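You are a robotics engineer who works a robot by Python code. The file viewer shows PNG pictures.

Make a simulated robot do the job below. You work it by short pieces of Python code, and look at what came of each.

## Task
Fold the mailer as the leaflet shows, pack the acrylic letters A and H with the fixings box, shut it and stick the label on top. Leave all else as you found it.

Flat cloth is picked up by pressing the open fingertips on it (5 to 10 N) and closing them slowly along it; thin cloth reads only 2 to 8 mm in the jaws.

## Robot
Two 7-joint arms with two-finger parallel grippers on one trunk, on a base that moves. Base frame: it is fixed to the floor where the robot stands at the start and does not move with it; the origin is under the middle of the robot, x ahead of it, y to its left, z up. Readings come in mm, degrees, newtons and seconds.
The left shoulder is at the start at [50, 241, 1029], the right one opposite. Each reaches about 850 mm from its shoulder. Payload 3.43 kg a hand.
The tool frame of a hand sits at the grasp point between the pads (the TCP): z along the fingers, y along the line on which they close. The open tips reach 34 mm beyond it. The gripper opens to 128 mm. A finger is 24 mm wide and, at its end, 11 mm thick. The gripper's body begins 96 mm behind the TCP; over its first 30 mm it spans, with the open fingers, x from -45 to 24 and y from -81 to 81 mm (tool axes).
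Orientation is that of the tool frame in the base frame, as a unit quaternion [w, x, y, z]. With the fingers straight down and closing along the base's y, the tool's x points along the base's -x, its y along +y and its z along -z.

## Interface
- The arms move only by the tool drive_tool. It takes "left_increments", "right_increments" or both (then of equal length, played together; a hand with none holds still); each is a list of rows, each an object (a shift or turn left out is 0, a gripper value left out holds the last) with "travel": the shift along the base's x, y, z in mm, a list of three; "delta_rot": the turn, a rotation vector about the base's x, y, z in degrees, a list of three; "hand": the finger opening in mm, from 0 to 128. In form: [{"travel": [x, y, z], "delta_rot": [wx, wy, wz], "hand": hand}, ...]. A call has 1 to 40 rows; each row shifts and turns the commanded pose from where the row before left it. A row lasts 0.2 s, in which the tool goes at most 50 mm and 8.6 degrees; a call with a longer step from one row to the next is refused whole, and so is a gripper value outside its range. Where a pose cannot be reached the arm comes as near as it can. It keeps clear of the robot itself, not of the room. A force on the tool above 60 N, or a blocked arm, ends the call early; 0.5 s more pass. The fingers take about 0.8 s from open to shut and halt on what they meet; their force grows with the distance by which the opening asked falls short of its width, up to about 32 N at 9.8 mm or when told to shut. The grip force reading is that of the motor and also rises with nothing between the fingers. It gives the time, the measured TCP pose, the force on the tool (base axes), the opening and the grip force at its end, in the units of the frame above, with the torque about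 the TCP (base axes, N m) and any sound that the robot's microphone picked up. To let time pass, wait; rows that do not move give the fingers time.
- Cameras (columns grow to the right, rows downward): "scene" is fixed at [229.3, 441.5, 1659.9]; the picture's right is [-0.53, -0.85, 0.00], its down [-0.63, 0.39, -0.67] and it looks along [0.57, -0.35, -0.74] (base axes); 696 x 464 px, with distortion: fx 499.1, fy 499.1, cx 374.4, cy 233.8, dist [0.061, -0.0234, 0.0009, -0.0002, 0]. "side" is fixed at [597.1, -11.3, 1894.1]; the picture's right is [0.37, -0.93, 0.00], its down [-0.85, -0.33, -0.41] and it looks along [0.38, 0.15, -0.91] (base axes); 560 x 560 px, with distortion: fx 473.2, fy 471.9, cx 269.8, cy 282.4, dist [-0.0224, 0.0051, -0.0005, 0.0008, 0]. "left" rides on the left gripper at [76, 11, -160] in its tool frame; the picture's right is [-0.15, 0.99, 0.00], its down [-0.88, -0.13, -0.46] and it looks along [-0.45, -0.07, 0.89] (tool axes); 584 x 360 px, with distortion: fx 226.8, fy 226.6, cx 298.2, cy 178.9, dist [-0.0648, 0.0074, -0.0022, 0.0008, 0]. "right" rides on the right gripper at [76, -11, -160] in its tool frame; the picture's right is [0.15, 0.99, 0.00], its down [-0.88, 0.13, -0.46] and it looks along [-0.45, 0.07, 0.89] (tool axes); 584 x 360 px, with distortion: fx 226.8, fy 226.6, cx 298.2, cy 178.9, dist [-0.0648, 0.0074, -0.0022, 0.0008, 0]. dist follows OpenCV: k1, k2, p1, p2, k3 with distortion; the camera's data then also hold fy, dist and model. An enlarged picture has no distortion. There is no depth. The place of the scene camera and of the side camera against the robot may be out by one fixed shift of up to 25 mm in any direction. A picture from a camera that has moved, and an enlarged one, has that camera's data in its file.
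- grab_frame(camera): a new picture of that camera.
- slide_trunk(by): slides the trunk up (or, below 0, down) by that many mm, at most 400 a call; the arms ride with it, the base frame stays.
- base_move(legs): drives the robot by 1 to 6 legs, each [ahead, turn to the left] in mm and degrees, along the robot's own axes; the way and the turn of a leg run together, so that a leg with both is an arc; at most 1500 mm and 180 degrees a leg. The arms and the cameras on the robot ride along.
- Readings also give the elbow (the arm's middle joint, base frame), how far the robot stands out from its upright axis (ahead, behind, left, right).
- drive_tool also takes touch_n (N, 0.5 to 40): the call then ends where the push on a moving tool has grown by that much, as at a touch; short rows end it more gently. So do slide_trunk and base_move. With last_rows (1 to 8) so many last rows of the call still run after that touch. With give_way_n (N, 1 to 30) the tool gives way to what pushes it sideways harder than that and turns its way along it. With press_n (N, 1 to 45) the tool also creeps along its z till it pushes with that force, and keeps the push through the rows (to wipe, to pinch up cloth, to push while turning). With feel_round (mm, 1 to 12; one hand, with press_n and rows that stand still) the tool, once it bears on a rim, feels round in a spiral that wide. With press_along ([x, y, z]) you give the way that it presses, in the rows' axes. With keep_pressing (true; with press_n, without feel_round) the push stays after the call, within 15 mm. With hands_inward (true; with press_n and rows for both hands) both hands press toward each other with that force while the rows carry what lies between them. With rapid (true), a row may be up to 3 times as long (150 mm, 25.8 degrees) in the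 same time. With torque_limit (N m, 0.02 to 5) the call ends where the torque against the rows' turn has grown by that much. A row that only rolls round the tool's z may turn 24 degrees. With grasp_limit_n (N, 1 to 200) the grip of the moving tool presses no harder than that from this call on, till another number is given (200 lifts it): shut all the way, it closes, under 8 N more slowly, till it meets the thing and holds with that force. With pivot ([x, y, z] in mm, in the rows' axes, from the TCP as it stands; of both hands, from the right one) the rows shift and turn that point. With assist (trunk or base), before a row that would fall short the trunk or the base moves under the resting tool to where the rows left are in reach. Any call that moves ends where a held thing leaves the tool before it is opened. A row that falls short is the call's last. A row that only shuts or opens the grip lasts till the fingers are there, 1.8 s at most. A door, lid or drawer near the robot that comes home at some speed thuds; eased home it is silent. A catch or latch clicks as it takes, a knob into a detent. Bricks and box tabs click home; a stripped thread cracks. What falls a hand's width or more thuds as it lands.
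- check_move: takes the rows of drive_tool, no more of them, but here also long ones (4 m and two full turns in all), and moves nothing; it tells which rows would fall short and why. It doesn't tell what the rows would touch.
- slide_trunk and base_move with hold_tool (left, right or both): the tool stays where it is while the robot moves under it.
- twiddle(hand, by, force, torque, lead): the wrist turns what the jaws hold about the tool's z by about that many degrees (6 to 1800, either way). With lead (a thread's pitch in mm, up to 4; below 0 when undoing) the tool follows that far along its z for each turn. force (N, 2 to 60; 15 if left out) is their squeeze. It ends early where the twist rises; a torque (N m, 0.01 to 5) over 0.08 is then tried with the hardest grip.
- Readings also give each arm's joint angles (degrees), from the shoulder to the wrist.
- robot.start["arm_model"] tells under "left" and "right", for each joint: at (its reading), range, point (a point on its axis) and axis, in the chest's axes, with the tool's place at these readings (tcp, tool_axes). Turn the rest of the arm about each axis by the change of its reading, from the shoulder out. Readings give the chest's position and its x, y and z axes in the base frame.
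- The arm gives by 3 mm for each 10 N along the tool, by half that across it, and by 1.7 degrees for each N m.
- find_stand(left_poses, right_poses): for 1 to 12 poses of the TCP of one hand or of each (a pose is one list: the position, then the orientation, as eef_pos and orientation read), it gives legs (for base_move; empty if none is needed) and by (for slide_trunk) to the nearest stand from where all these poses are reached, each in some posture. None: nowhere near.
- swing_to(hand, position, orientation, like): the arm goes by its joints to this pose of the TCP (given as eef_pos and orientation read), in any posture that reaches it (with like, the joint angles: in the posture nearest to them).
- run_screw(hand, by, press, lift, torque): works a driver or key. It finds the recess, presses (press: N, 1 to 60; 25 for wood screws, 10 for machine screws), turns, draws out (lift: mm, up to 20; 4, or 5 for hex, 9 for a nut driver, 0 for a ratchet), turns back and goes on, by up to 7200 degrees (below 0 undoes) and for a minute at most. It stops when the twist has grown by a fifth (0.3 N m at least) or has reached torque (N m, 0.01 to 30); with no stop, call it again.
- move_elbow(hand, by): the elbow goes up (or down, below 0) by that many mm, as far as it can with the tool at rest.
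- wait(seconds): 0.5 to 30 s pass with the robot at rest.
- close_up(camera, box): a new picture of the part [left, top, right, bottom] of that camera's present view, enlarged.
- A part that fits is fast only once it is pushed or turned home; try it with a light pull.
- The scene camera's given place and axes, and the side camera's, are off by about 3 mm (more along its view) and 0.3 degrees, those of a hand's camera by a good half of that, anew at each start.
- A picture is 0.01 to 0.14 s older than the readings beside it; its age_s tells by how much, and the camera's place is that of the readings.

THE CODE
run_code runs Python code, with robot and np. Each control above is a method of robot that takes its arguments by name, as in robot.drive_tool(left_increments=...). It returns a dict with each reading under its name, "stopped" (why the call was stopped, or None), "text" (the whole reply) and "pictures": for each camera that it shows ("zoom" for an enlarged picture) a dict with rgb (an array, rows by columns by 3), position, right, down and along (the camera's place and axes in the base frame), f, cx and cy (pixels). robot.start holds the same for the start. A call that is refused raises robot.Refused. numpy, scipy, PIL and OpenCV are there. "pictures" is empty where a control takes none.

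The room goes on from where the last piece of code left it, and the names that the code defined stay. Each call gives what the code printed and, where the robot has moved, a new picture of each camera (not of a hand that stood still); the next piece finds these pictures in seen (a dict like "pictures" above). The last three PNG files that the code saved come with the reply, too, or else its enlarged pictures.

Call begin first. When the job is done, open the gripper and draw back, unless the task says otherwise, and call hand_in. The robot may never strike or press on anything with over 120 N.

Request:
begin()

```text
The code runs in /workdir/runs/start0.
t: 0.0
left_eef_pos: [433.9, 75.7, 1025.7]
left_orientation: [0.0, 0.0, 1.0, 0.0]
left_contact_force: [-0.2, -0.6, -0.6]
left_torque: [0.0, 0.0, 0.01]
left_gripper_width: 128.0
left_finger_force: 0.1
left_joint angles: [118.0, 21.1, -85.5, 84.6, -64.5, 106.1, -111.8]
left_elbow: [309.1, 331.0, 1170.7]
right_eef_pos: [378.2, -224.9, 938.9]
right_orientation: [0.0, 0.0, 1.0, 0.0]
right_contact_force: [-0.3, -0.4, 0.6]
right_torque: [-0.01, -0.02, -0.01]
right_gripper_width: 128.0
right_finger_force: 0.0
right_joint angles: [91.4, 50.4, -62.5, 115.4, -76.0, 115.2, -111.6]
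right_elbow: [260.6, -469.6, 1044.0]
trunk travel left (down, up): [-200.0, 201.0]
robot x, y, heading: [-0.7, 0.8, -0.1]
stands out: [479.0, 280.0, 397.0, 538.0]
chest position: [-0.9, -0.4, 1028.0]
chest axes: [[1.0, 0.0, 0.0], [0.0, 1.0, 0.0], [0.0, 0.0, 1.0]]
at 0 s; pictures: scene, right, left, side
```

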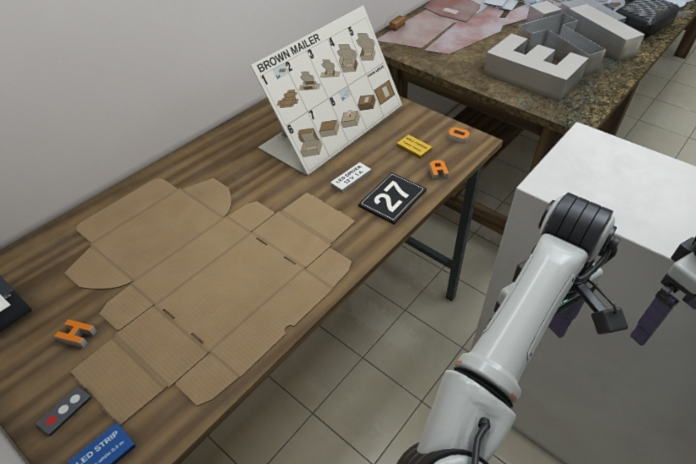

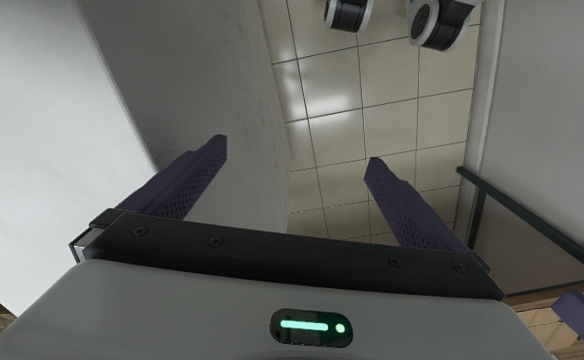

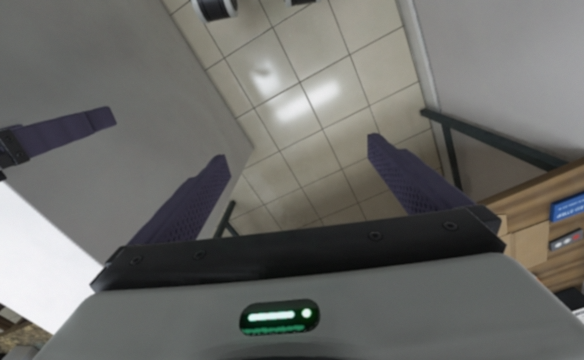

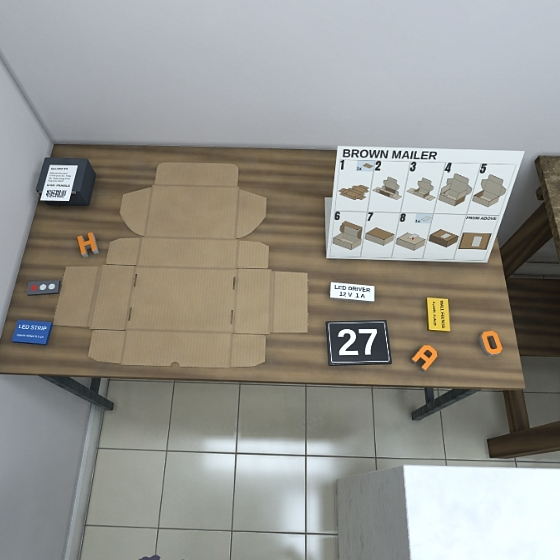

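```python
from PIL import Image
print(robot.start.keys())
print(robot.start['arm_model'])
r=robot.close_up(camera='side',box=[320,135,530,275])
print(r['text'])
z=r['pictures']['zoom'];print({k:v for k,v in z.items() if k!='rgb'}, z['rgb'].shape)
Image.fromarray(z['rgb']).save('a.png')
r=robot.close_up(camera='side',box=[40,150,320,380])
Image.fromarray(r['pictures']['zoom']['rgb']).save('b.png')
r=robot.close_up(camera='scene',box=[240,0,420,180])
Image.fromarray(r['pictures']['zoom']['rgb']).save('c.png')
```

```text
dict_keys(['stopped', 'text', 't', 'left_eef_pos', 'left_orientation', 'left_contact_force', 'left_torque', 'left_gripper_width', 'left_finger_force', 'left_joint angles', 'left_elbow', 'right_eef_pos', 'right_orientation', 'right_contact_force', 'right_torque', 'right_gripper_width', 'right_finger_force', 'right_joint angles', 'right_elbow', 'trunk travel left (down, up)', 'robot x, y, heading', 'stands out', 'chest position', 'chest axes', 'pictures', 'arm_model'])
{'left': {'at': [117.98, 21.15, -85.46, 84.57, -64.54, 106.15, -111.77], 'range': [[-66.0, 170.0], [-23.0, 147.0], [-147.0, 147.0], [2.0, 144.0], [-164.0, 164.0], [-115.0, 115.0], [-172.0, 172.0]], 'point': [[50.0, 176.8, 0.0], [50.0, 241.2, 0.0], [126.6, 274.7, 40.7], [310.9, 334.4, 140.4], [361.1, 257.7, 175.5], [433.9, 75.9, 232.4], [434.0, 75.9, 177.4]], 'axis': [[0.0, -1.0, 0.0], [-0.4692, 0.0, 0.8831], [-0.8236, -0.3607, -0.4376], [0.493, -0.0739, -0.8669], [-0.3571, 0.8914, -0.279], [0.9283, 0.3719, 0.0004], [-0.0007, 0.0007, 1.0]], 'slides': [False, False, False, False, False, False, False], 'tcp': [434.1, 75.7, -3.6], 'tool_axes': [[-1.0, -0.0012, -0.0007], [-0.0012, 1.0, -0.0007], [0.0007, -0.0007, -1.0]]}, 'right': {'at': [91.43, 50.42, -62.55, 115.41, -75.97, 115.16, -111.63], 'range':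 [[-66.0, 170.0], [-23.0, 147.0], [-147.0, 147.0], [2.0, 144.0], [-164.0, 164.0], [-115.0, 115.0], [-172.0, 172.0]], 'point': [[50.0, -176.7, 0.0], [50.0, -241.1, 0.0], [109.2, -312.8, 1.5], [260.9, -468.8, 14.5], [310.2, -397.0, 59.7], [378.3, -225.4, 146.4], [378.3, -225.4, 91.4]], 'axis': [[0.0, -1.0, 0.0], [0.025, 0.0, -0.9997], [0.637, -0.7707, 0.016], [-0.3774, -0.2938, 0.8782], [0.3338, 0.8415, 0.4249], [-0.9295, 0.3687, 0.0], [-0.0001, -0.0003, -1.0]], 'slides': [False, False, False, False, False, False, False], 'tcp': [378.3, -225.5, -89.6], 'tool_axes': [[-1.0, 0.0001, 0.0001], [0.0001, 1.0, -0.0003], [-0.0001, -0.0003, -1.0]]}}
2.64 times; it has an f, cx and cy of its own
{'position': array([ 597.1,  -11.3, 1894.1]), 'right': array([ 0.3656, -0.9308,  0.    ]), 'down': array([-0.8477, -0.333 , -0.4129]), 'along': array([ 0.3843,  0.151 , -0.9108]), 'f': 1251.3, 'cx': -132.7, 'cy': 486.2, 'age_s': 0.094} (560, 560, 3)
at 0 s; pictures: a.png, b.png, c.png
```

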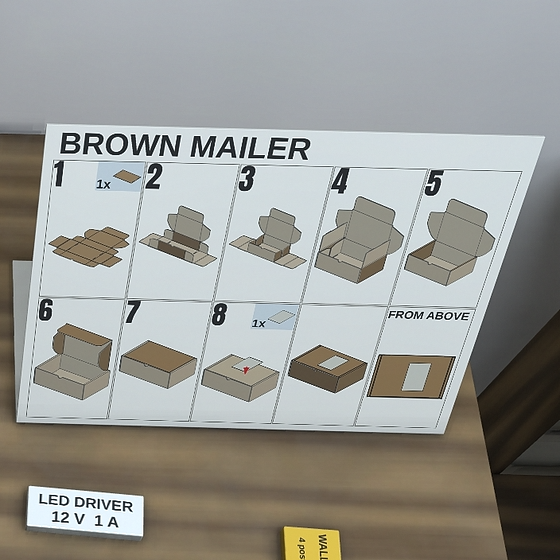

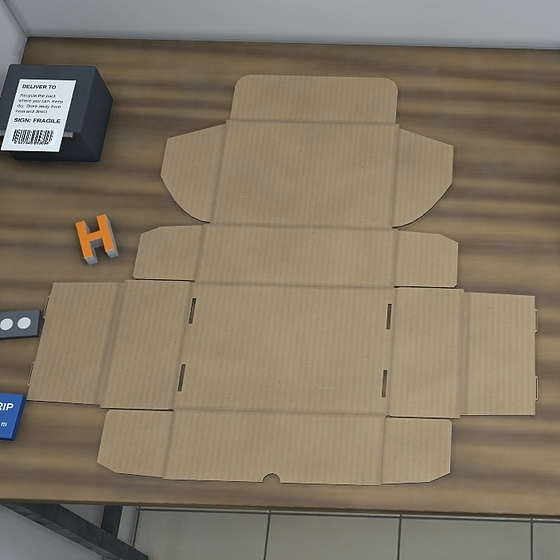

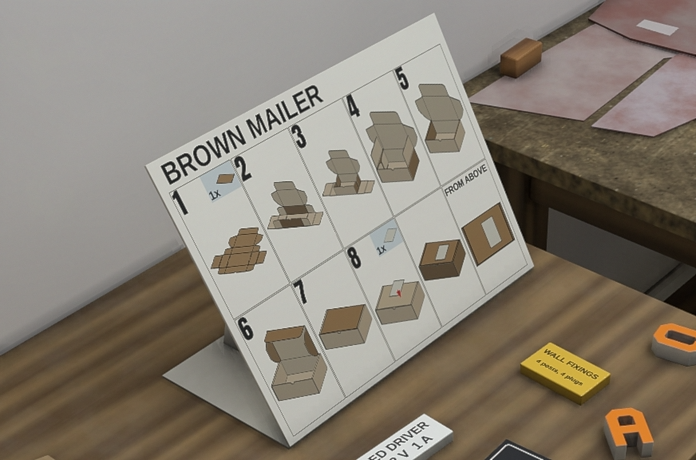

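```python
def zoom(cam,box,name,up=1):
    r=robot.close_up(camera=cam,box=box)
    z=r['pictures']['zoom']
    im=Image.fromarray(z['rgb'])
    if up!=1: im=im.resize((int(im.width*up),int(im.height*up)),Image.LANCZOS)
    im.save(name)
    return z
zoom('side',[335,155,430,215],'a.png',2)
zoom('side',[425,155,520,215],'b.png',2)
zoom('side',[325,205,420,265],'c.png',2)
```

```text
at 0 s; pictures: a.png, b.png, c.png
```

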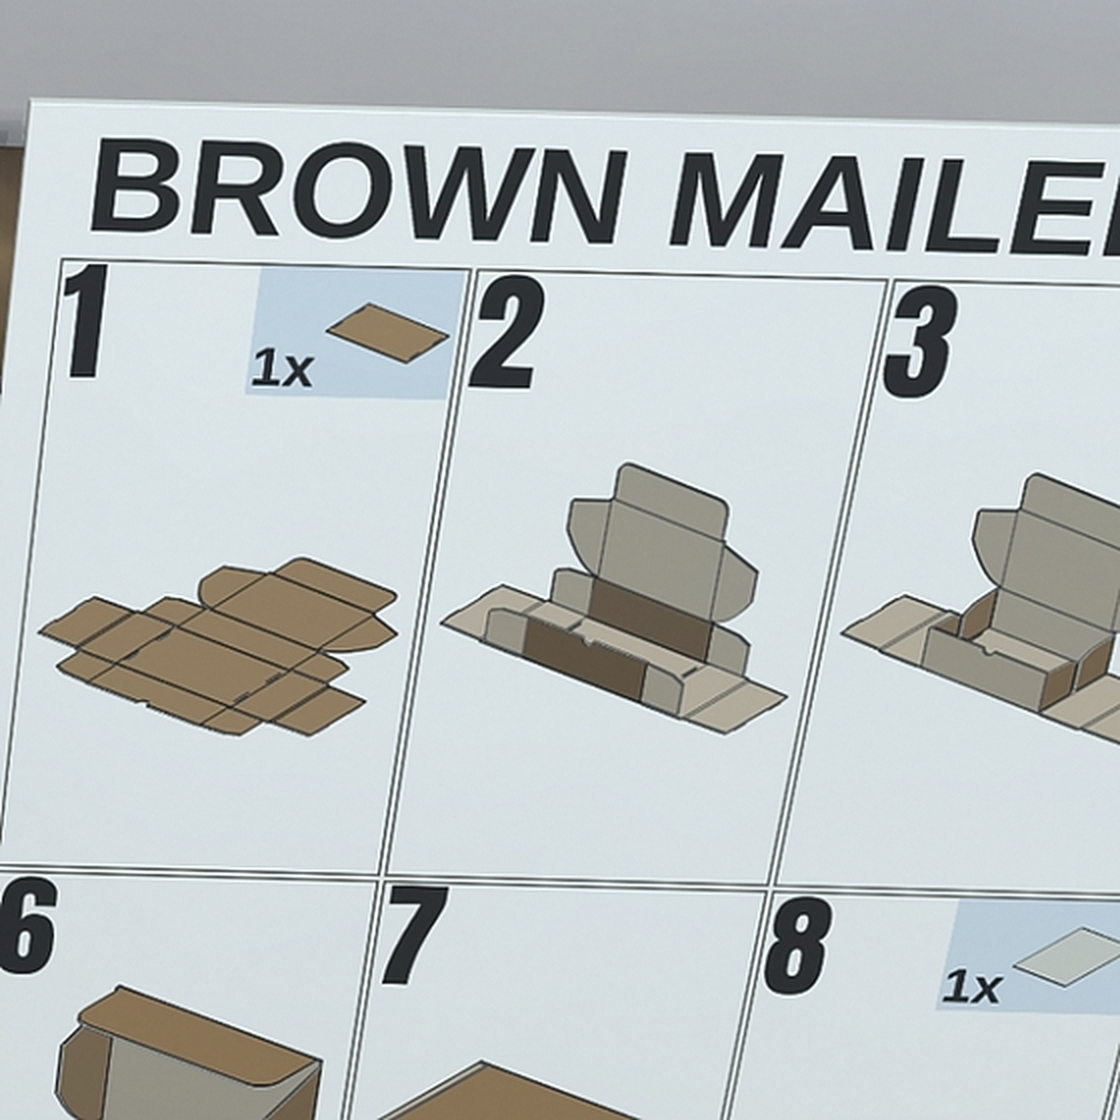

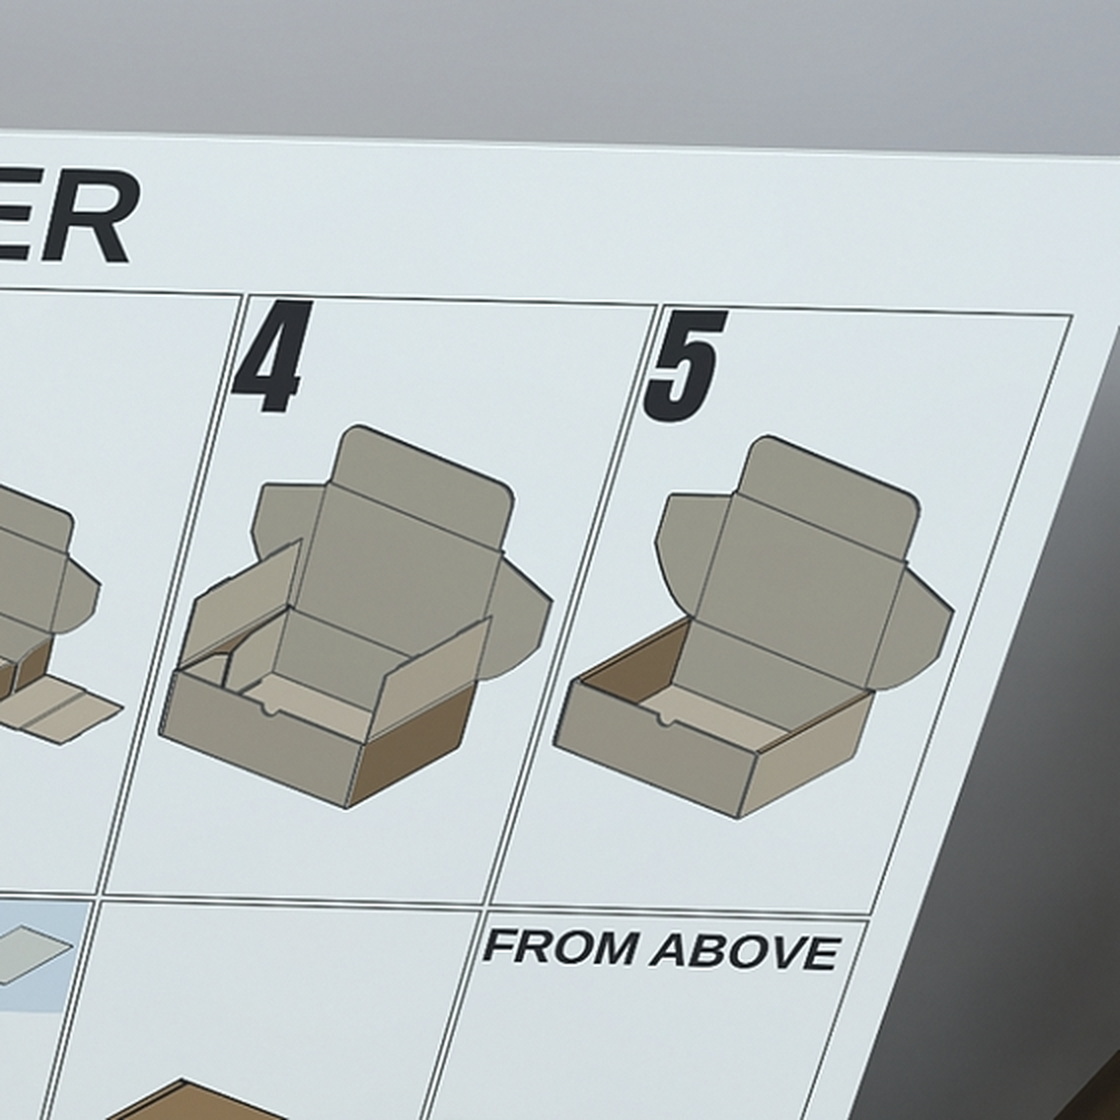

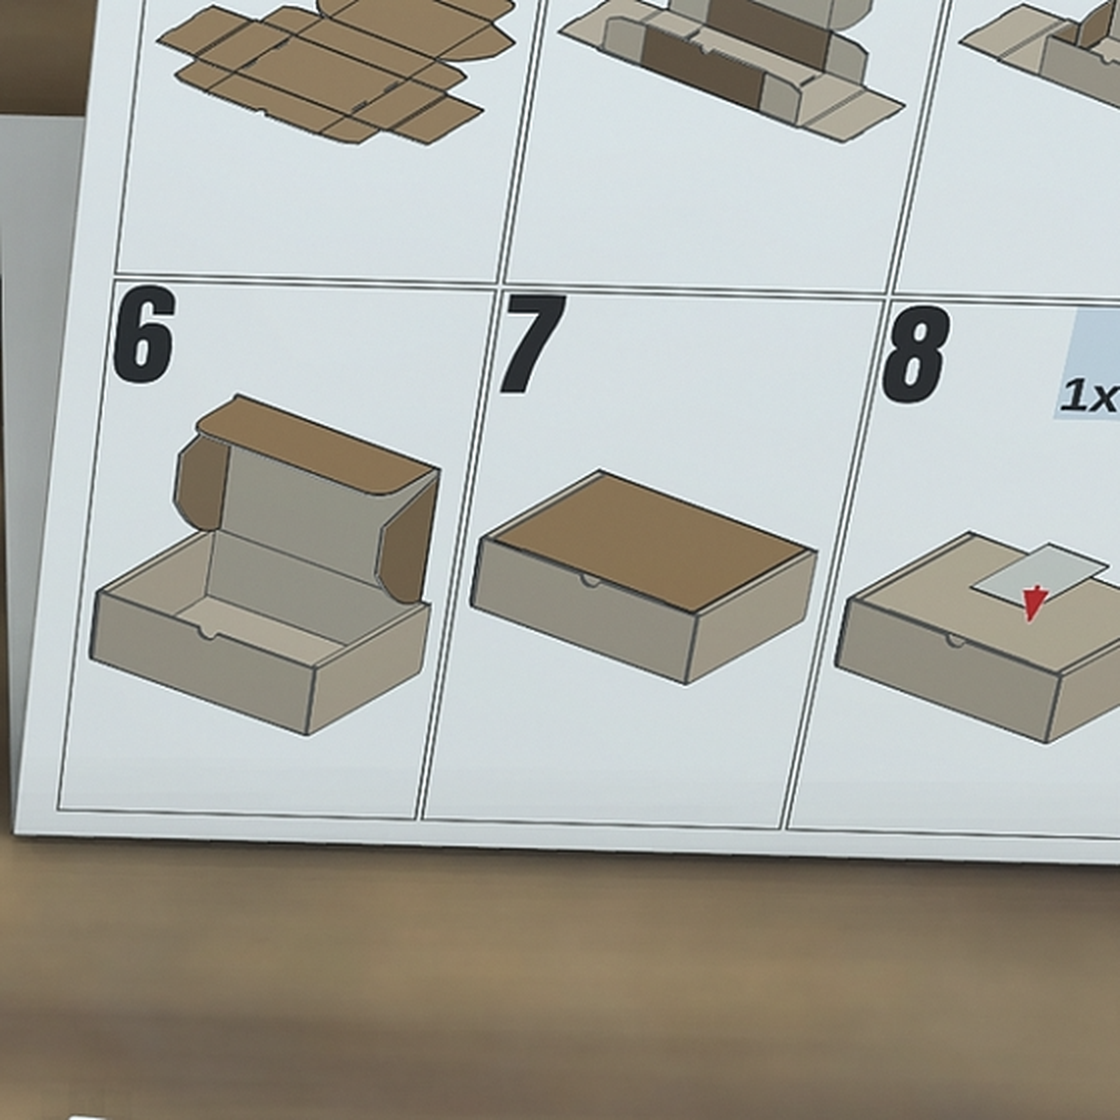

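```python
zoom('side',[410,205,505,265],'a.png',2)
zoom('side',[20,145,115,240],'b.png',1.5)
zoom('side',[320,270,520,390],'c.png',1.5)
```

```text
at 0 s; pictures: a.png, b.png, c.png
```

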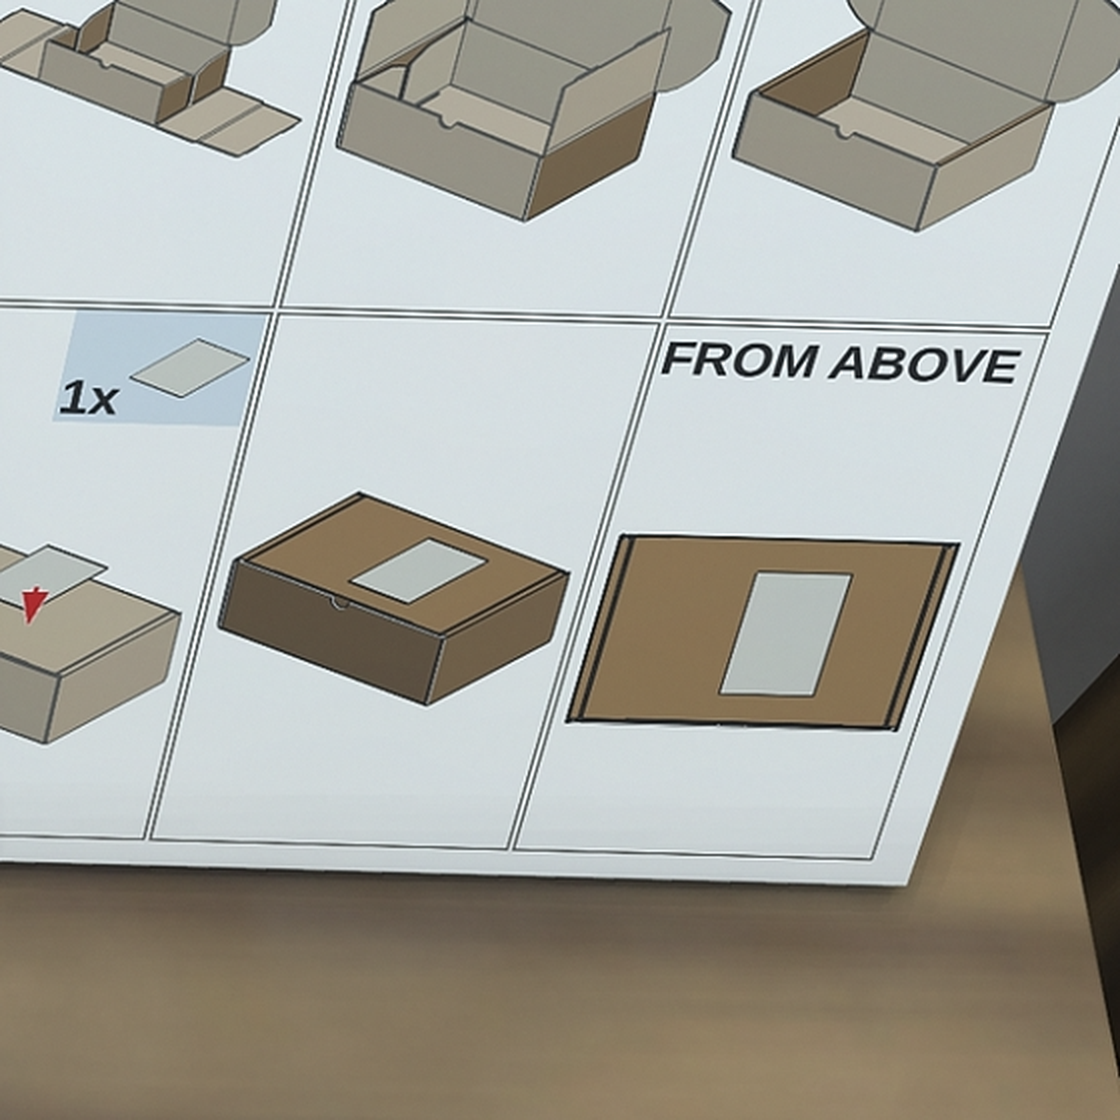

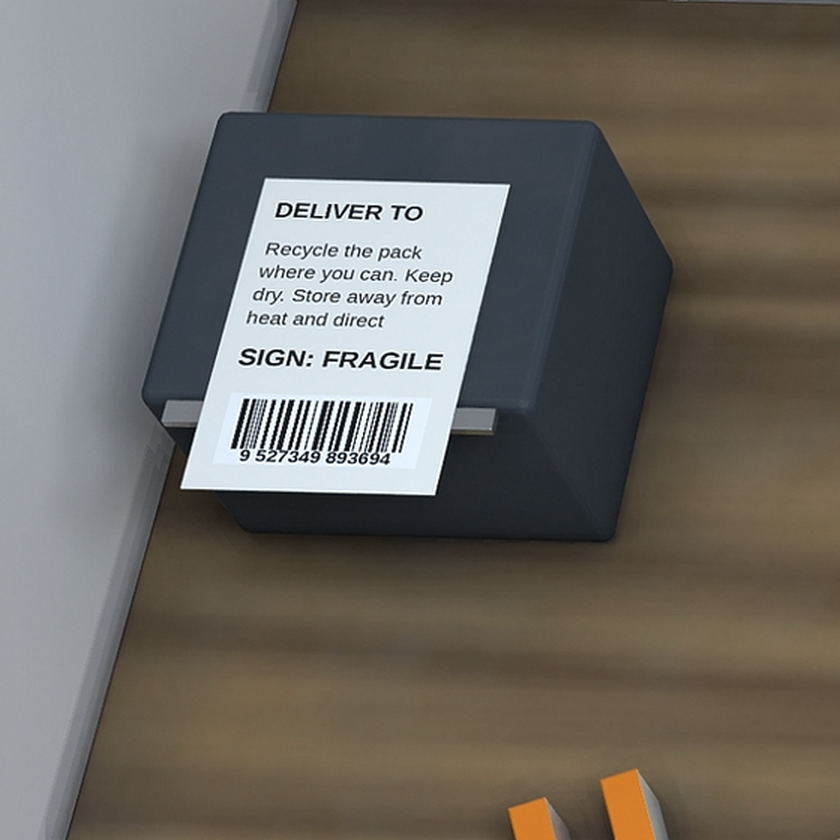

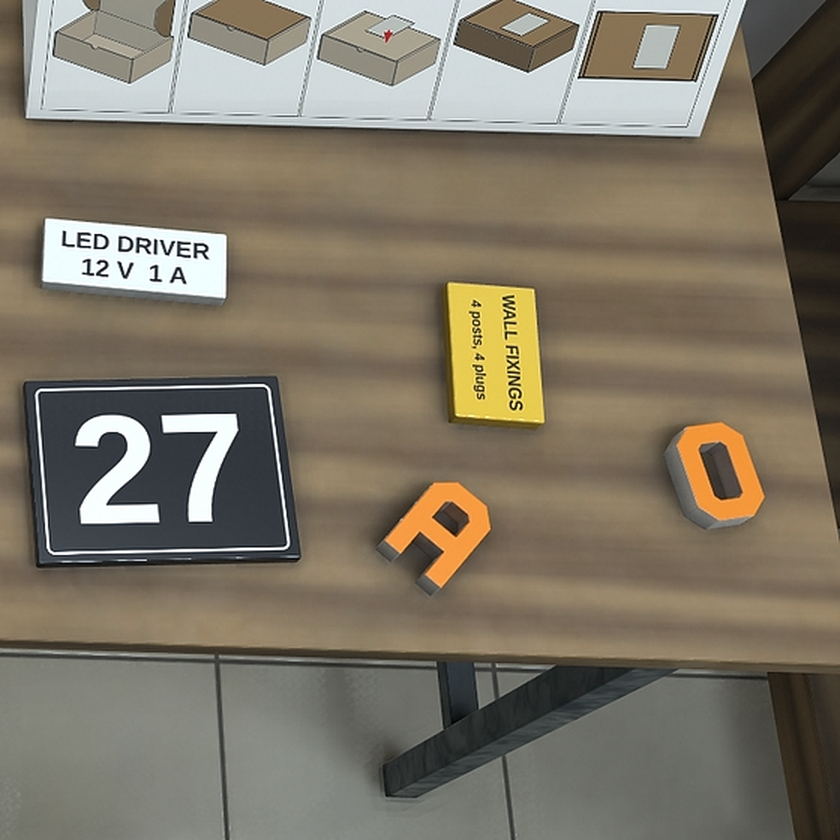

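```python
import cv2
from scipy.spatial.transform import Rotation as Rot
np.set_printoptions(precision=1,suppress=True,linewidth=160)
S=robot.start['pictures']
for k in S: print(k,{a:b for a,b in S[k].items() if a!='rgb'})
def ray(c,uv):
    K=np.array([[c['f'],0,c['cx']],[0,c.get('fy',c['f']),c['cy']],[0,0,1.]])
    d=np.array(c.get('dist',[0,0,0,0,0]),float)
    p=cv2.undistortPointsIter(np.array([[uv]],float),K,d,None,None,(3,50,1e-9))[0,0]
    v=p[0]*np.array(c['right'])+p[1]*np.array(c['down'])+np.array(c['along'])
    return np.array(c['position'],float),v/np.linalg.norm(v)
def proj(c,P):
    P=np.atleast_2d(np.array(P,float))-c['position']
    Q=np.stack([P@c['right'],P@c['down'],P@c['along']],1)
    K=np.array([[c['f'],0,c['cx']],[0,c.get('fy',c['f']),c['cy']],[0,0,1.]])
    d=np.array(c.get('dist',[0,0,0,0,0]),float)
    return cv2.projectPoints(Q,np.zeros(3),np.zeros(3),K,d)[0][:,0]
def tri(*obs):
    A=np.zeros((3,3));b=np.zeros(3);R=[]
    for c,uv in obs:
        o,v=ray(c,uv);M=np.eye(3)-np.outer(v,v);A+=M;b+=M@o;R.append((o,M))
    P=np.linalg.solve(A,b)
    return P,[round(float(np.linalg.norm(M@(P-o))),1) for o,M in R]
def onz(c,uv,z):
    o,v=ray(c,uv);return o+v*(z-o[2])/v[2]
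for a,b in [((261,240),(236,283)),((290,260),(232,316)),((168,313),(135,280)),((197,337),(129,313)),((289,327),(175,362)),((503,141),(524,388)),((392,196),(358,342))]:
    print(tri((S['scene'],a),(S['side'],b)))
z1=zoom('scene',[50,160,370,440],'a.png',2)
z2=zoom('side',[40,150,320,380],'b.png',2)
```

```text
scene {'position': array([ 229.3,  441.5, 1659.9]), 'right': array([-0.5, -0.9,  0. ]), 'down': array([-0.6,  0.4, -0.7]), 'along': array([ 0.6, -0.4, -0.7]), 'f': 499.1, 'cx': 374.4, 'cy': 233.8, 'fy': 499.1, 'dist': array([ 0.1, -0. ,  0. , -0. ,  0. ]), 'model': 'radial', 'age_s': 0.085}
right {'position': array([ 302.3, -237.7, 1099.4]), 'right': array([-0.1,  1. ,  0. ]), 'down': array([0.9, 0.1, 0.5]), 'along': array([ 0.5,  0.1, -0.9]), 'f': 226.8, 'cx': 298.2, 'cy': 178.9, 'fy': 226.6, 'dist': array([-0.1,  0. , -0. ,  0. ,  0. ]), 'model': 'radial', 'age_s': 0.038}
left {'position': array([ 358.2,   86.6, 1184.8]), 'right': array([ 0.1,  1. , -0. ]), 'down': array([ 0.9, -0.1,  0.5]), 'along': array([ 0.5, -0.1, -0.9]), 'f': 226.8, 'cx': 298.2, 'cy': 178.9, 'fy': 226.6, 'dist': array([-0.1,  0. , -0. ,  0. ,  0. ]), 'model': 'radial', 'age_s': 0.045}
side {'position': array([ 597.1,  -11.3, 1894.1]), 'right': array([ 0.4, -0.9,  0. ]), 'down': array([-0.8, -0.3, -0.4]), 'along': array([ 0.4,  0.2, -0.9]), 'f': 473.2, 'cx': 269.8, 'cy': 282.4, 'fy': 471.9, 'dist': array([-0.,  0., -0.,  0.,  0.]), 'model': 'radial', 'age_s': 0.094}
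(array([1035.8,  255.9,  777.2]), [1.5, 1.5])
(array([945.2, 226.5, 779.8]), [1.5, 1.5])
(array([943.4, 498.7, 785.4]), [0.6, 0.6])
(array([855.5, 467.3, 788.9]), [1.4, 1.4])
(array([784.5, 305. , 784.4]), [3.1, 3.1])
(array([1033.9, -490.5,  769.5]), [1.2, 1.2])
(array([996.1, -85.6, 782.9]), [0.6, 0.6])
at 0 s; pictures: a.png, b.png
```

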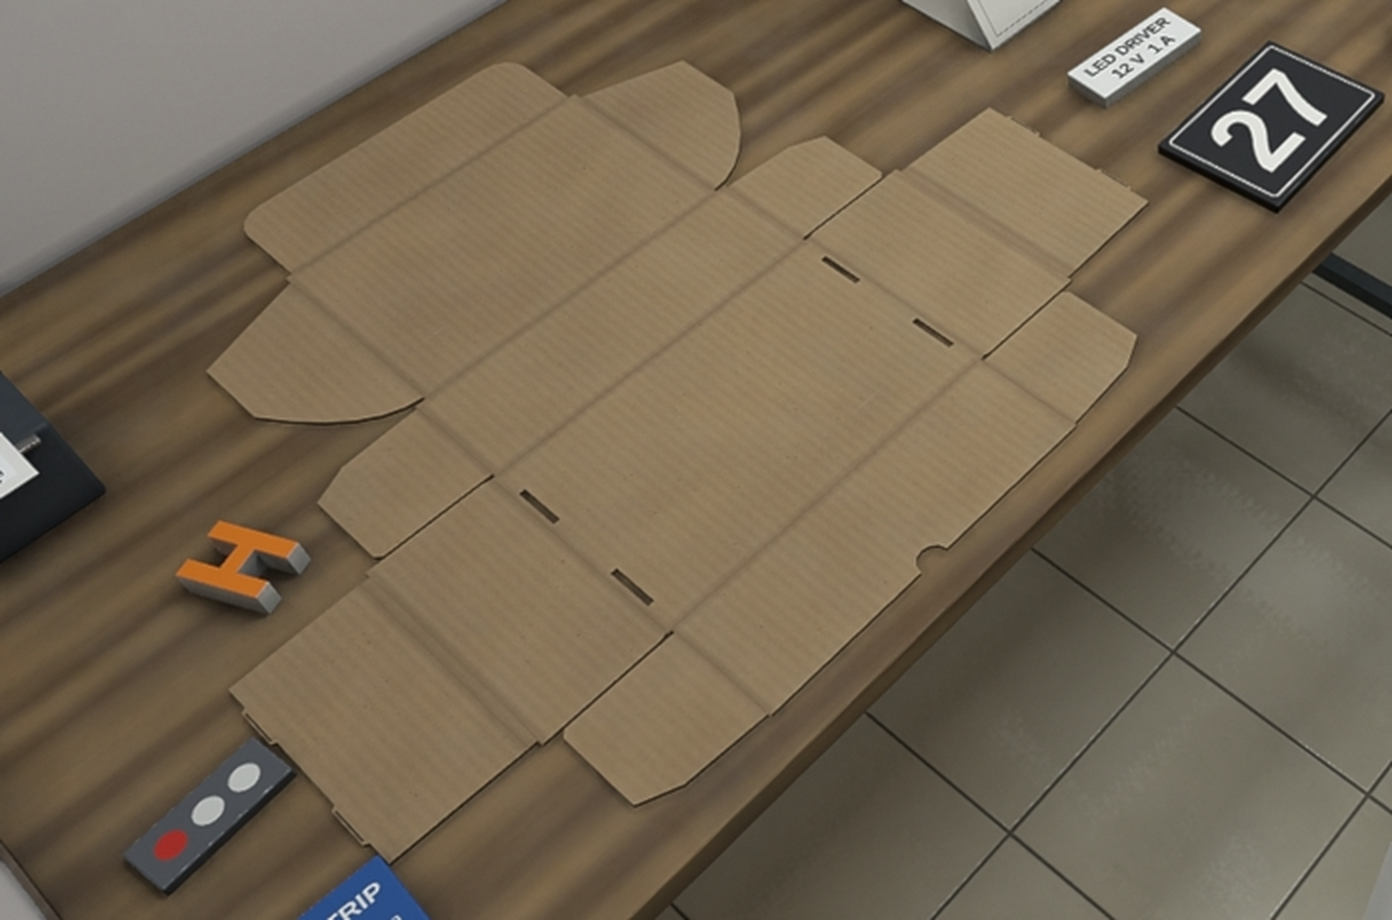

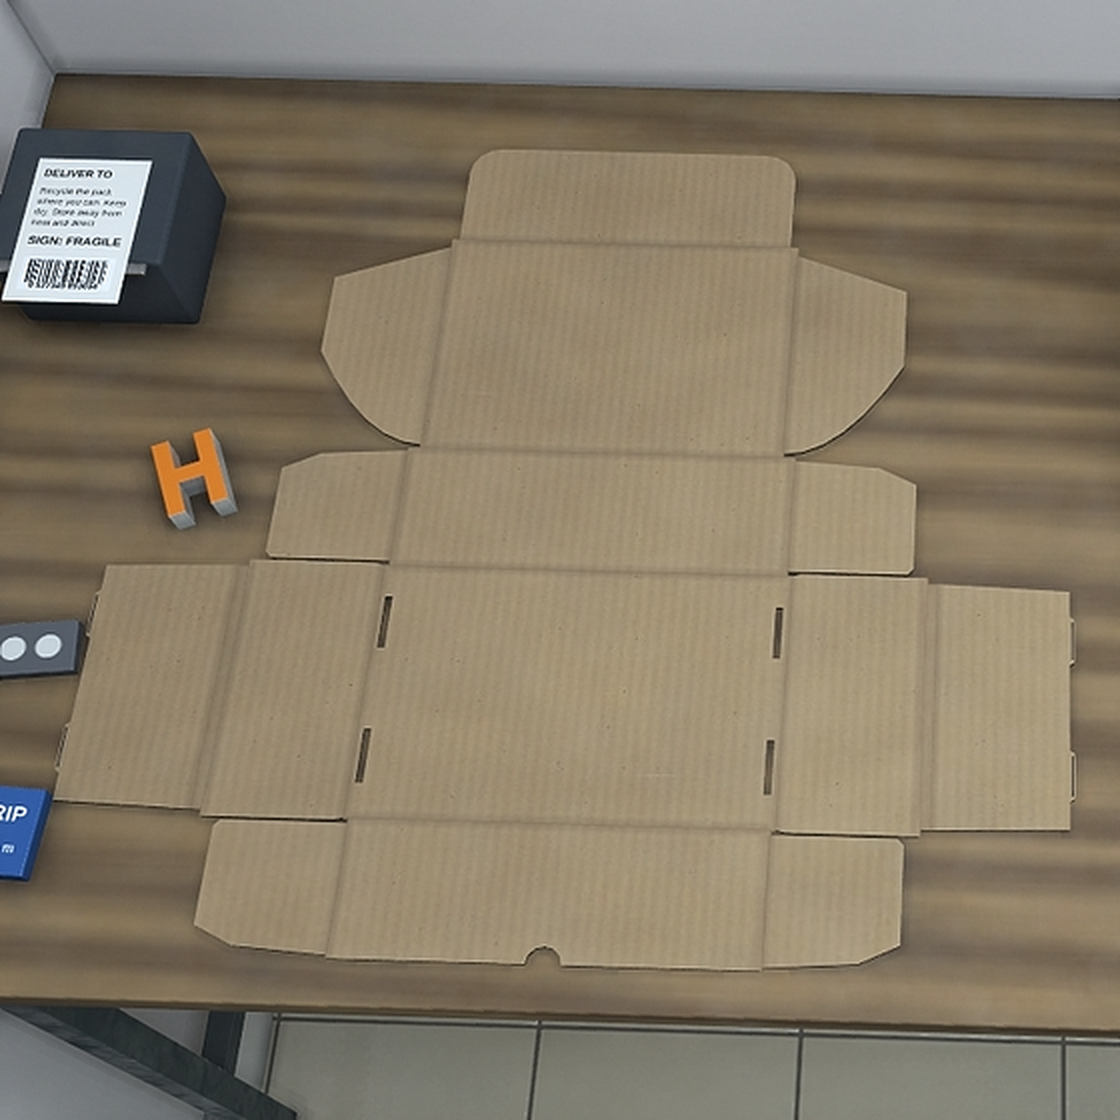

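```python
def h(U,s=2): return ((U[0]+.5)/s-.5,(U[1]+.5)/s-.5)
pairs={'baseFL':((671,633),(345,819)),'baseFR':((985,357),(776,831)),'baseBL':((492,477),(388,563)),'baseBR':((806,238),(790,574)),
'sideL_B':((230,692),(105,565)),'sideL_F':((389,860),(55,800)),'sideR_B':((989,109),(1069,592)),'sideR_F':((1147,202),(1069,830)),
'lidL':((207,372),(336,277)),'lidR':((684,61),(907,292)),'lidFL':((288,277),(454,240)),'lidFR':((578,96),(797,248)),'frontL':((770,715),(328,957)),'frontR':((1075,425),(762,968)),
'hingeL':((423,400),(419,446)),'hingeR':((718,187),(787,455)),'earFL':((636,804),(195,924)),'earFR':((1136,336),(900,945))}
PP={}
for k,(a,b) in pairs.items():
    P,e=tri((z1,h(a)),(z2,h(b)));PP[k]=P;print(k,P,e)
print('table', [onz(S['side'],p,778) for p in [(0,373),(524,388),(54,144),(330,152)]])
print('cab',tri((S['scene'],(576,123)),(S['side'],(405,465))))
print('floor cab',onz(S['side'],(337,480),0),onz(S['side'],(345,558),0))
print('wall floor',onz(S['side'],(100,420),0),onz(S['side'],(80,555),0))
print('legs',onz(S['side'],(110,408),0),onz(S['side'],(415,418),0))
```

```text
baseFL [815.3 458.3 780.7] [0.9, 0.9]
baseFR [906.5 206.3 778.9] [1.0, 1.0]
baseBL [983.  518.1 780.1] [0.8, 0.8]
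baseBR [1072.8  267.7  779.5] [1.0, 1.0]
sideL_B [911.8 688.3 782.8] [2.1, 2.1]
sideL_F [760.3 631.6 784.5] [0.1, 0.1]
sideR_B [1129.3   92.5  776. ] [0.9, 0.9]
sideR_F [974.9  38.1 777.6] [0.2, 0.2]
lidL [1170.   658.8  780.3] [1.8, 1.8]
lidR [1307.4  277.3  778.6] [1.9, 1.9]
lidFL [1227.9  594.5  782.5] [1.7, 1.7]
lidFR [1312.2  363.2  779.1] [3.2, 3.2]
frontL [735.2 427.1 779.1] [0.0, 0.0]
frontR [824.7 180.7 777.5] [0.4, 0.4]
hingeL [1069.6  540.5  779.6] [1.2, 1.2]
hingeR [1153.6  304.1  781.7] [1.2, 1.2]
earFL [722.7 509.9 782.9] [0.8, 0.8]
earFR [868.6 108.8 777.6] [0.0, 0.0]
table [array([607.9, 689.4, 778. ]), array([1031.6, -486.1,  778. ]), array([1257.1,  946.2,  778. ]), array([1529.5,  163.3,  778. ])]
cab (array([ 678.6, -196.6, 1162.4]), [32.6, 32.6])
floor cab [ 736.4 -223.9    0. ] [ 504.4 -329.6    0. ]
wall floor [603.9 703.3   0. ] [170.2 538.3   0. ]
legs [659.  689.6   0. ] [1061.1 -437.2    0. ]
at 0 s; pictures: none, as the robot has not moved
```

```python
TH=np.radians(19.8)
Rz=Rot.from_euler('z',TH).as_matrix()
def toT(P): return np.array(P,float)@Rz
def toB(P): return np.array(P,float)@Rz.T
for k,P in PP.items(): print(k,toT(P))
for z in [800,850,900,950,1000,1050]:
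    print(z,'side',toT(onz(S['side'],(405,465),z)),toT(onz(S['side'],(559,468),z)),toT(onz(S['side'],(409,559),z)),'scene',toT(onz(S['scene'],(576,123),z)),toT(onz(S['scene'],(515,189),z)),toT(onz(S['scene'],(695,158),z)))
print(toT(onz(S['side'],(337,480),0)),toT(onz(S['side'],(345,558),0)))
print(toT(onz(S['side'],(100,420),0)),toT(onz(S['side'],(80,555),0)))
print(toT(onz(S['side'],(54,144),778)),toT(onz(S['side'],(524,388),778)))
Image.fromarray(robot.grab_frame(camera='side')['pictures']['side']['rgb']).resize((1120,1120),Image.LANCZOS).save('a.png')
Image.fromarray(robot.grab_frame(camera='right')['pictures']['right']['rgb']).resize((1168,720),Image.LANCZOS).save('b.png')
Image.fromarray(robot.grab_frame(camera='left')['pictures']['left']['rgb']).resize((1168,720),Image.LANCZOS).save('c.png')
```

```text
baseFL [922.4 155.1 780.7]
baseFR [ 922.8 -112.9  778.9]
baseBL [1100.4  154.5  780.1]
baseBR [1100.1 -111.5  779.5]
sideL_B [1091.1  338.7  782.8]
sideL_F [929.3 336.7 784.5]
sideR_B [1093.9 -295.5  776. ]
sideR_F [ 930.2 -294.3  777.6]
lidL [1324.   223.5  780.3]
lidR [1324.  -182.   778.6]
lidFL [1356.7  143.4  782.5]
lidFR [1357.7 -102.7  779.1]
frontL [836.4 152.9 779.1]
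frontR [ 837.2 -109.3  777.5]
hingeL [1189.4  146.2  779.6]
hingeR [1188.4 -104.6  781.7]
earFL [852.7 234.9 782.9]
earFR [ 854.1 -191.8  777.6]
800 side [ 626.2 -504.   800. ] [ 627.7 -839.   800. ] [ 446.8 -497.   800. ] scene [ 667.4 -975.5  800. ] [ 670.5 -616.3  800. ] [  359.1 -1015.3   800. ]
850 side [ 623.1 -490.7  850. ] [ 624.5 -810.4  850. ] [ 451.9 -484.   850. ] scene [ 649.9 -899.2  850. ] [ 652.7 -560.9  850. ] [ 359.5 -936.7  850. ]
900 side [ 620.  -477.4  900. ] [ 621.3 -781.8  900. ] [ 456.9 -471.   900. ] scene [ 632.3 -822.8  900. ] [ 635.  -505.4  900. ] [ 359.9 -858.   900. ]
950 side [ 616.9 -464.1  950. ] [ 618.1 -753.2  950. ] [ 462. -458.  950.] scene [ 614.7 -746.5  950. ] [ 617.3 -449.9  950. ] [ 360.2 -779.3  950. ]
1000 side [ 613.8 -450.8 1000. ] [ 615.  -724.6 1000. ] [ 467.1 -445.1 1000. ] scene [ 597.1 -670.1 1000. ] [ 599.5 -394.4 1000. ] [ 360.6 -700.6 1000. ]
1050 side [ 610.6 -437.5 1050. ] [ 611.8 -695.9 1050. ] [ 472.2 -432.1 1050. ] scene [ 579.6 -593.7 1050. ] [ 581.8 -339.  1050. ] [ 360.9 -622.  1050. ]
[ 617.1 -460.1    0. ] [ 363. -481.    0.]
[806.4 457.2   0. ] [342.5 448.9   0. ]
[1503.3  464.4  778. ] [ 805.9 -806.8  778. ]
at 0 s; pictures: a.png, b.png, c.png
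```

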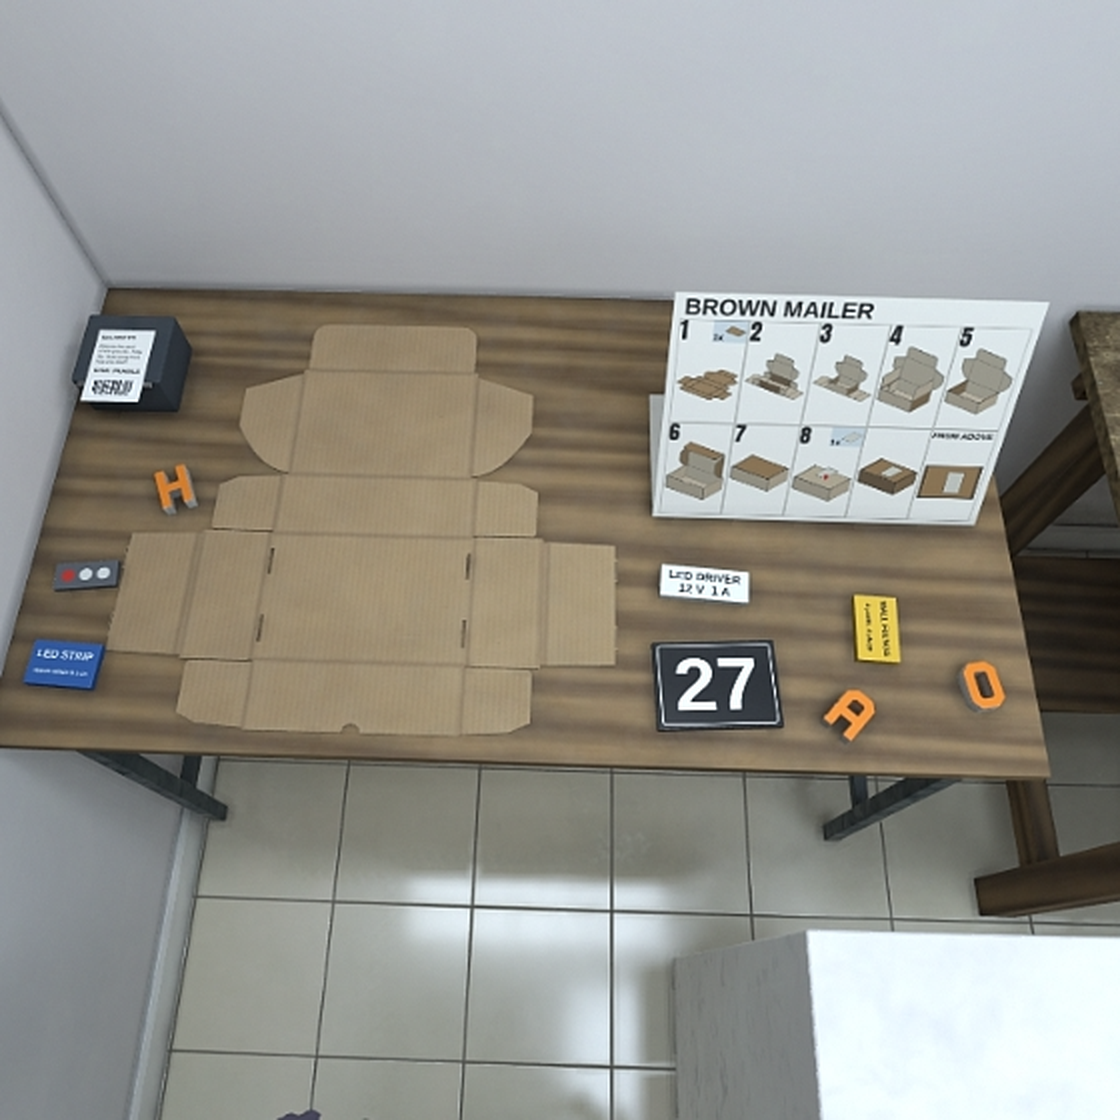

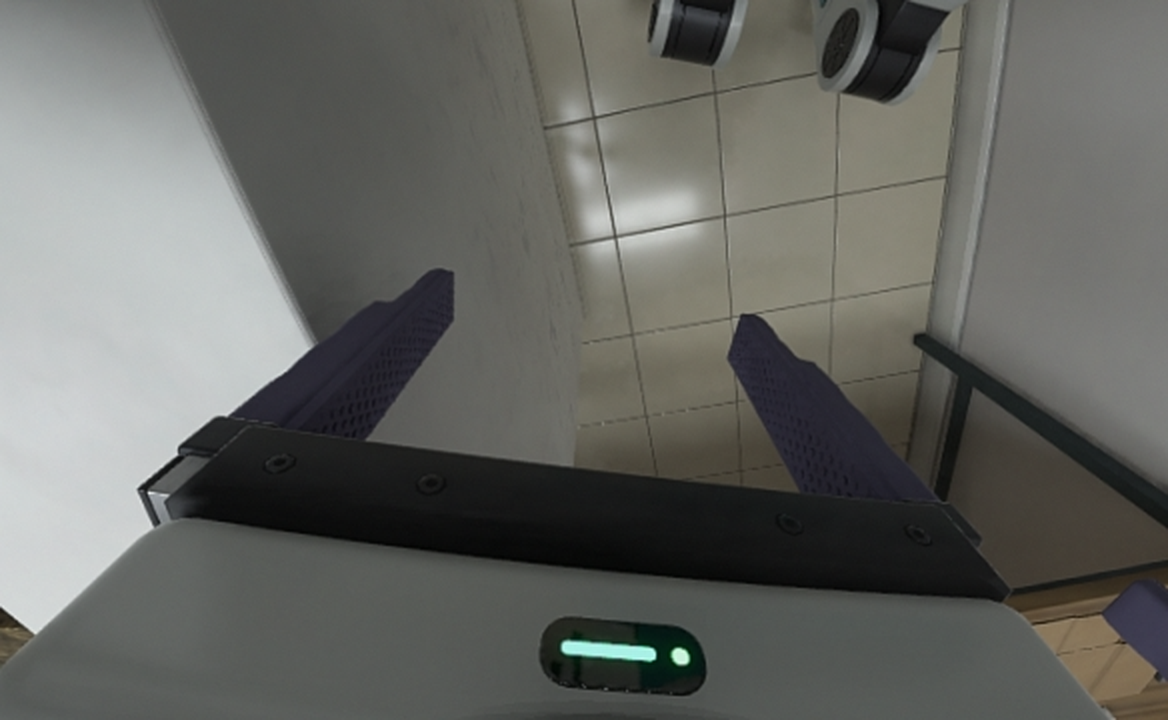

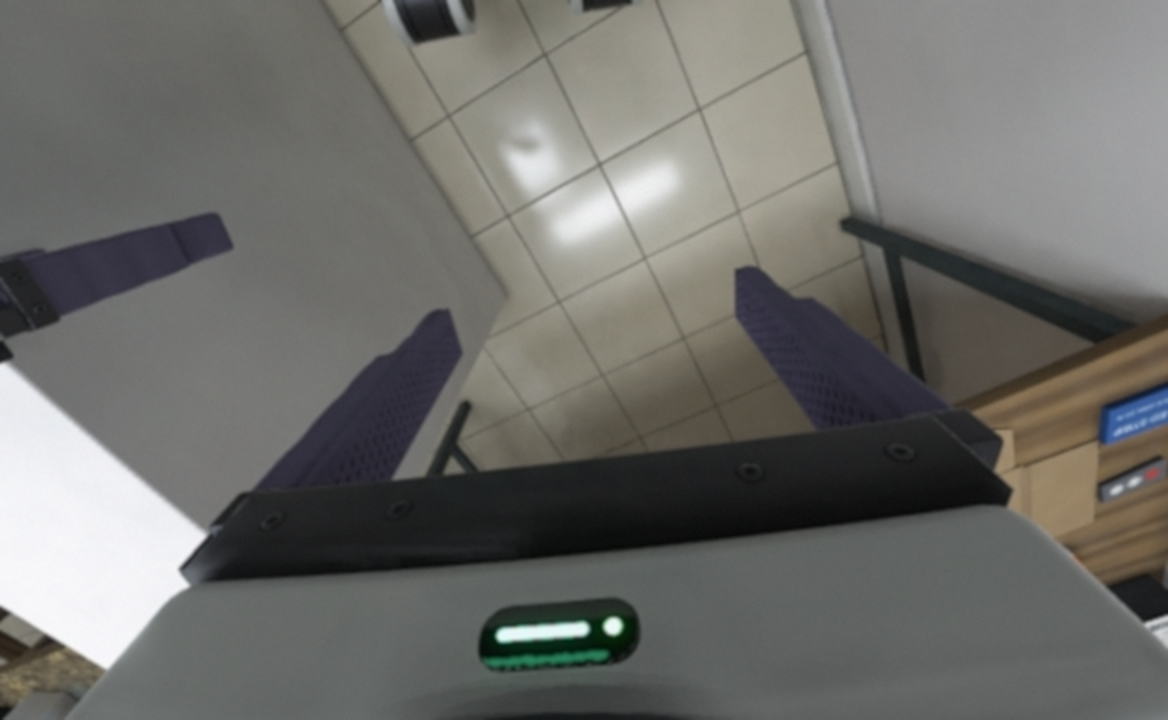

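```python
r=robot.slide_trunk(by=130);print(r['stopped'],r['chest position'])
r=robot.base_move(legs=[[0,9.9],[350,0],[0,10]]);print(r['text'])
```

```text
None [0.6, -1.1, 1156.9]
t: 6.2
left_eef_pos: [738.3, 276.6, 1154.5]
left_orientation: [0.0, -0.171, 0.985, 0.0]
left_contact_force: [-0.1, 0.6, -0.9]
left_torque: [0.01, 0.02, -0.01]
left_gripper_width: 128.0
left_finger_force: 0.1
left_joint angles: [118.0, 21.1, -85.4, 84.5, -64.5, 106.3, -111.8]
left_elbow: [536.6, 477.4, 1295.9]
right_eef_pos: [787.1, -25.4, 1068.9]
right_orientation: [0.0, -0.17, 0.985, 0.0]
right_contact_force: [-0.1, -1.2, 0.4]
right_torque: [0.02, 0.01, 0.0]
right_gripper_width: 128.0
right_finger_force: 0.1
right_joint angles: [91.5, 50.4, -62.5, 115.3, -75.9, 115.3, -111.7]
right_elbow: [759.8, -292.5, 1173.1]
trunk travel left (down, up): [-329.0, 72.0]
robot x, y, heading: [356.0, 61.9, 19.2]
stands out: [479.0, 280.0, 397.0, 538.0]
chest position: [355.7, 59.3, 1158.8]
chest axes: [[0.9422, 0.335, 0.0001], [-0.335, 0.9422, -0.0002], [-0.0001, 0.0002, 1.0]]
at 6 s; pictures: scene, right, left, side
```

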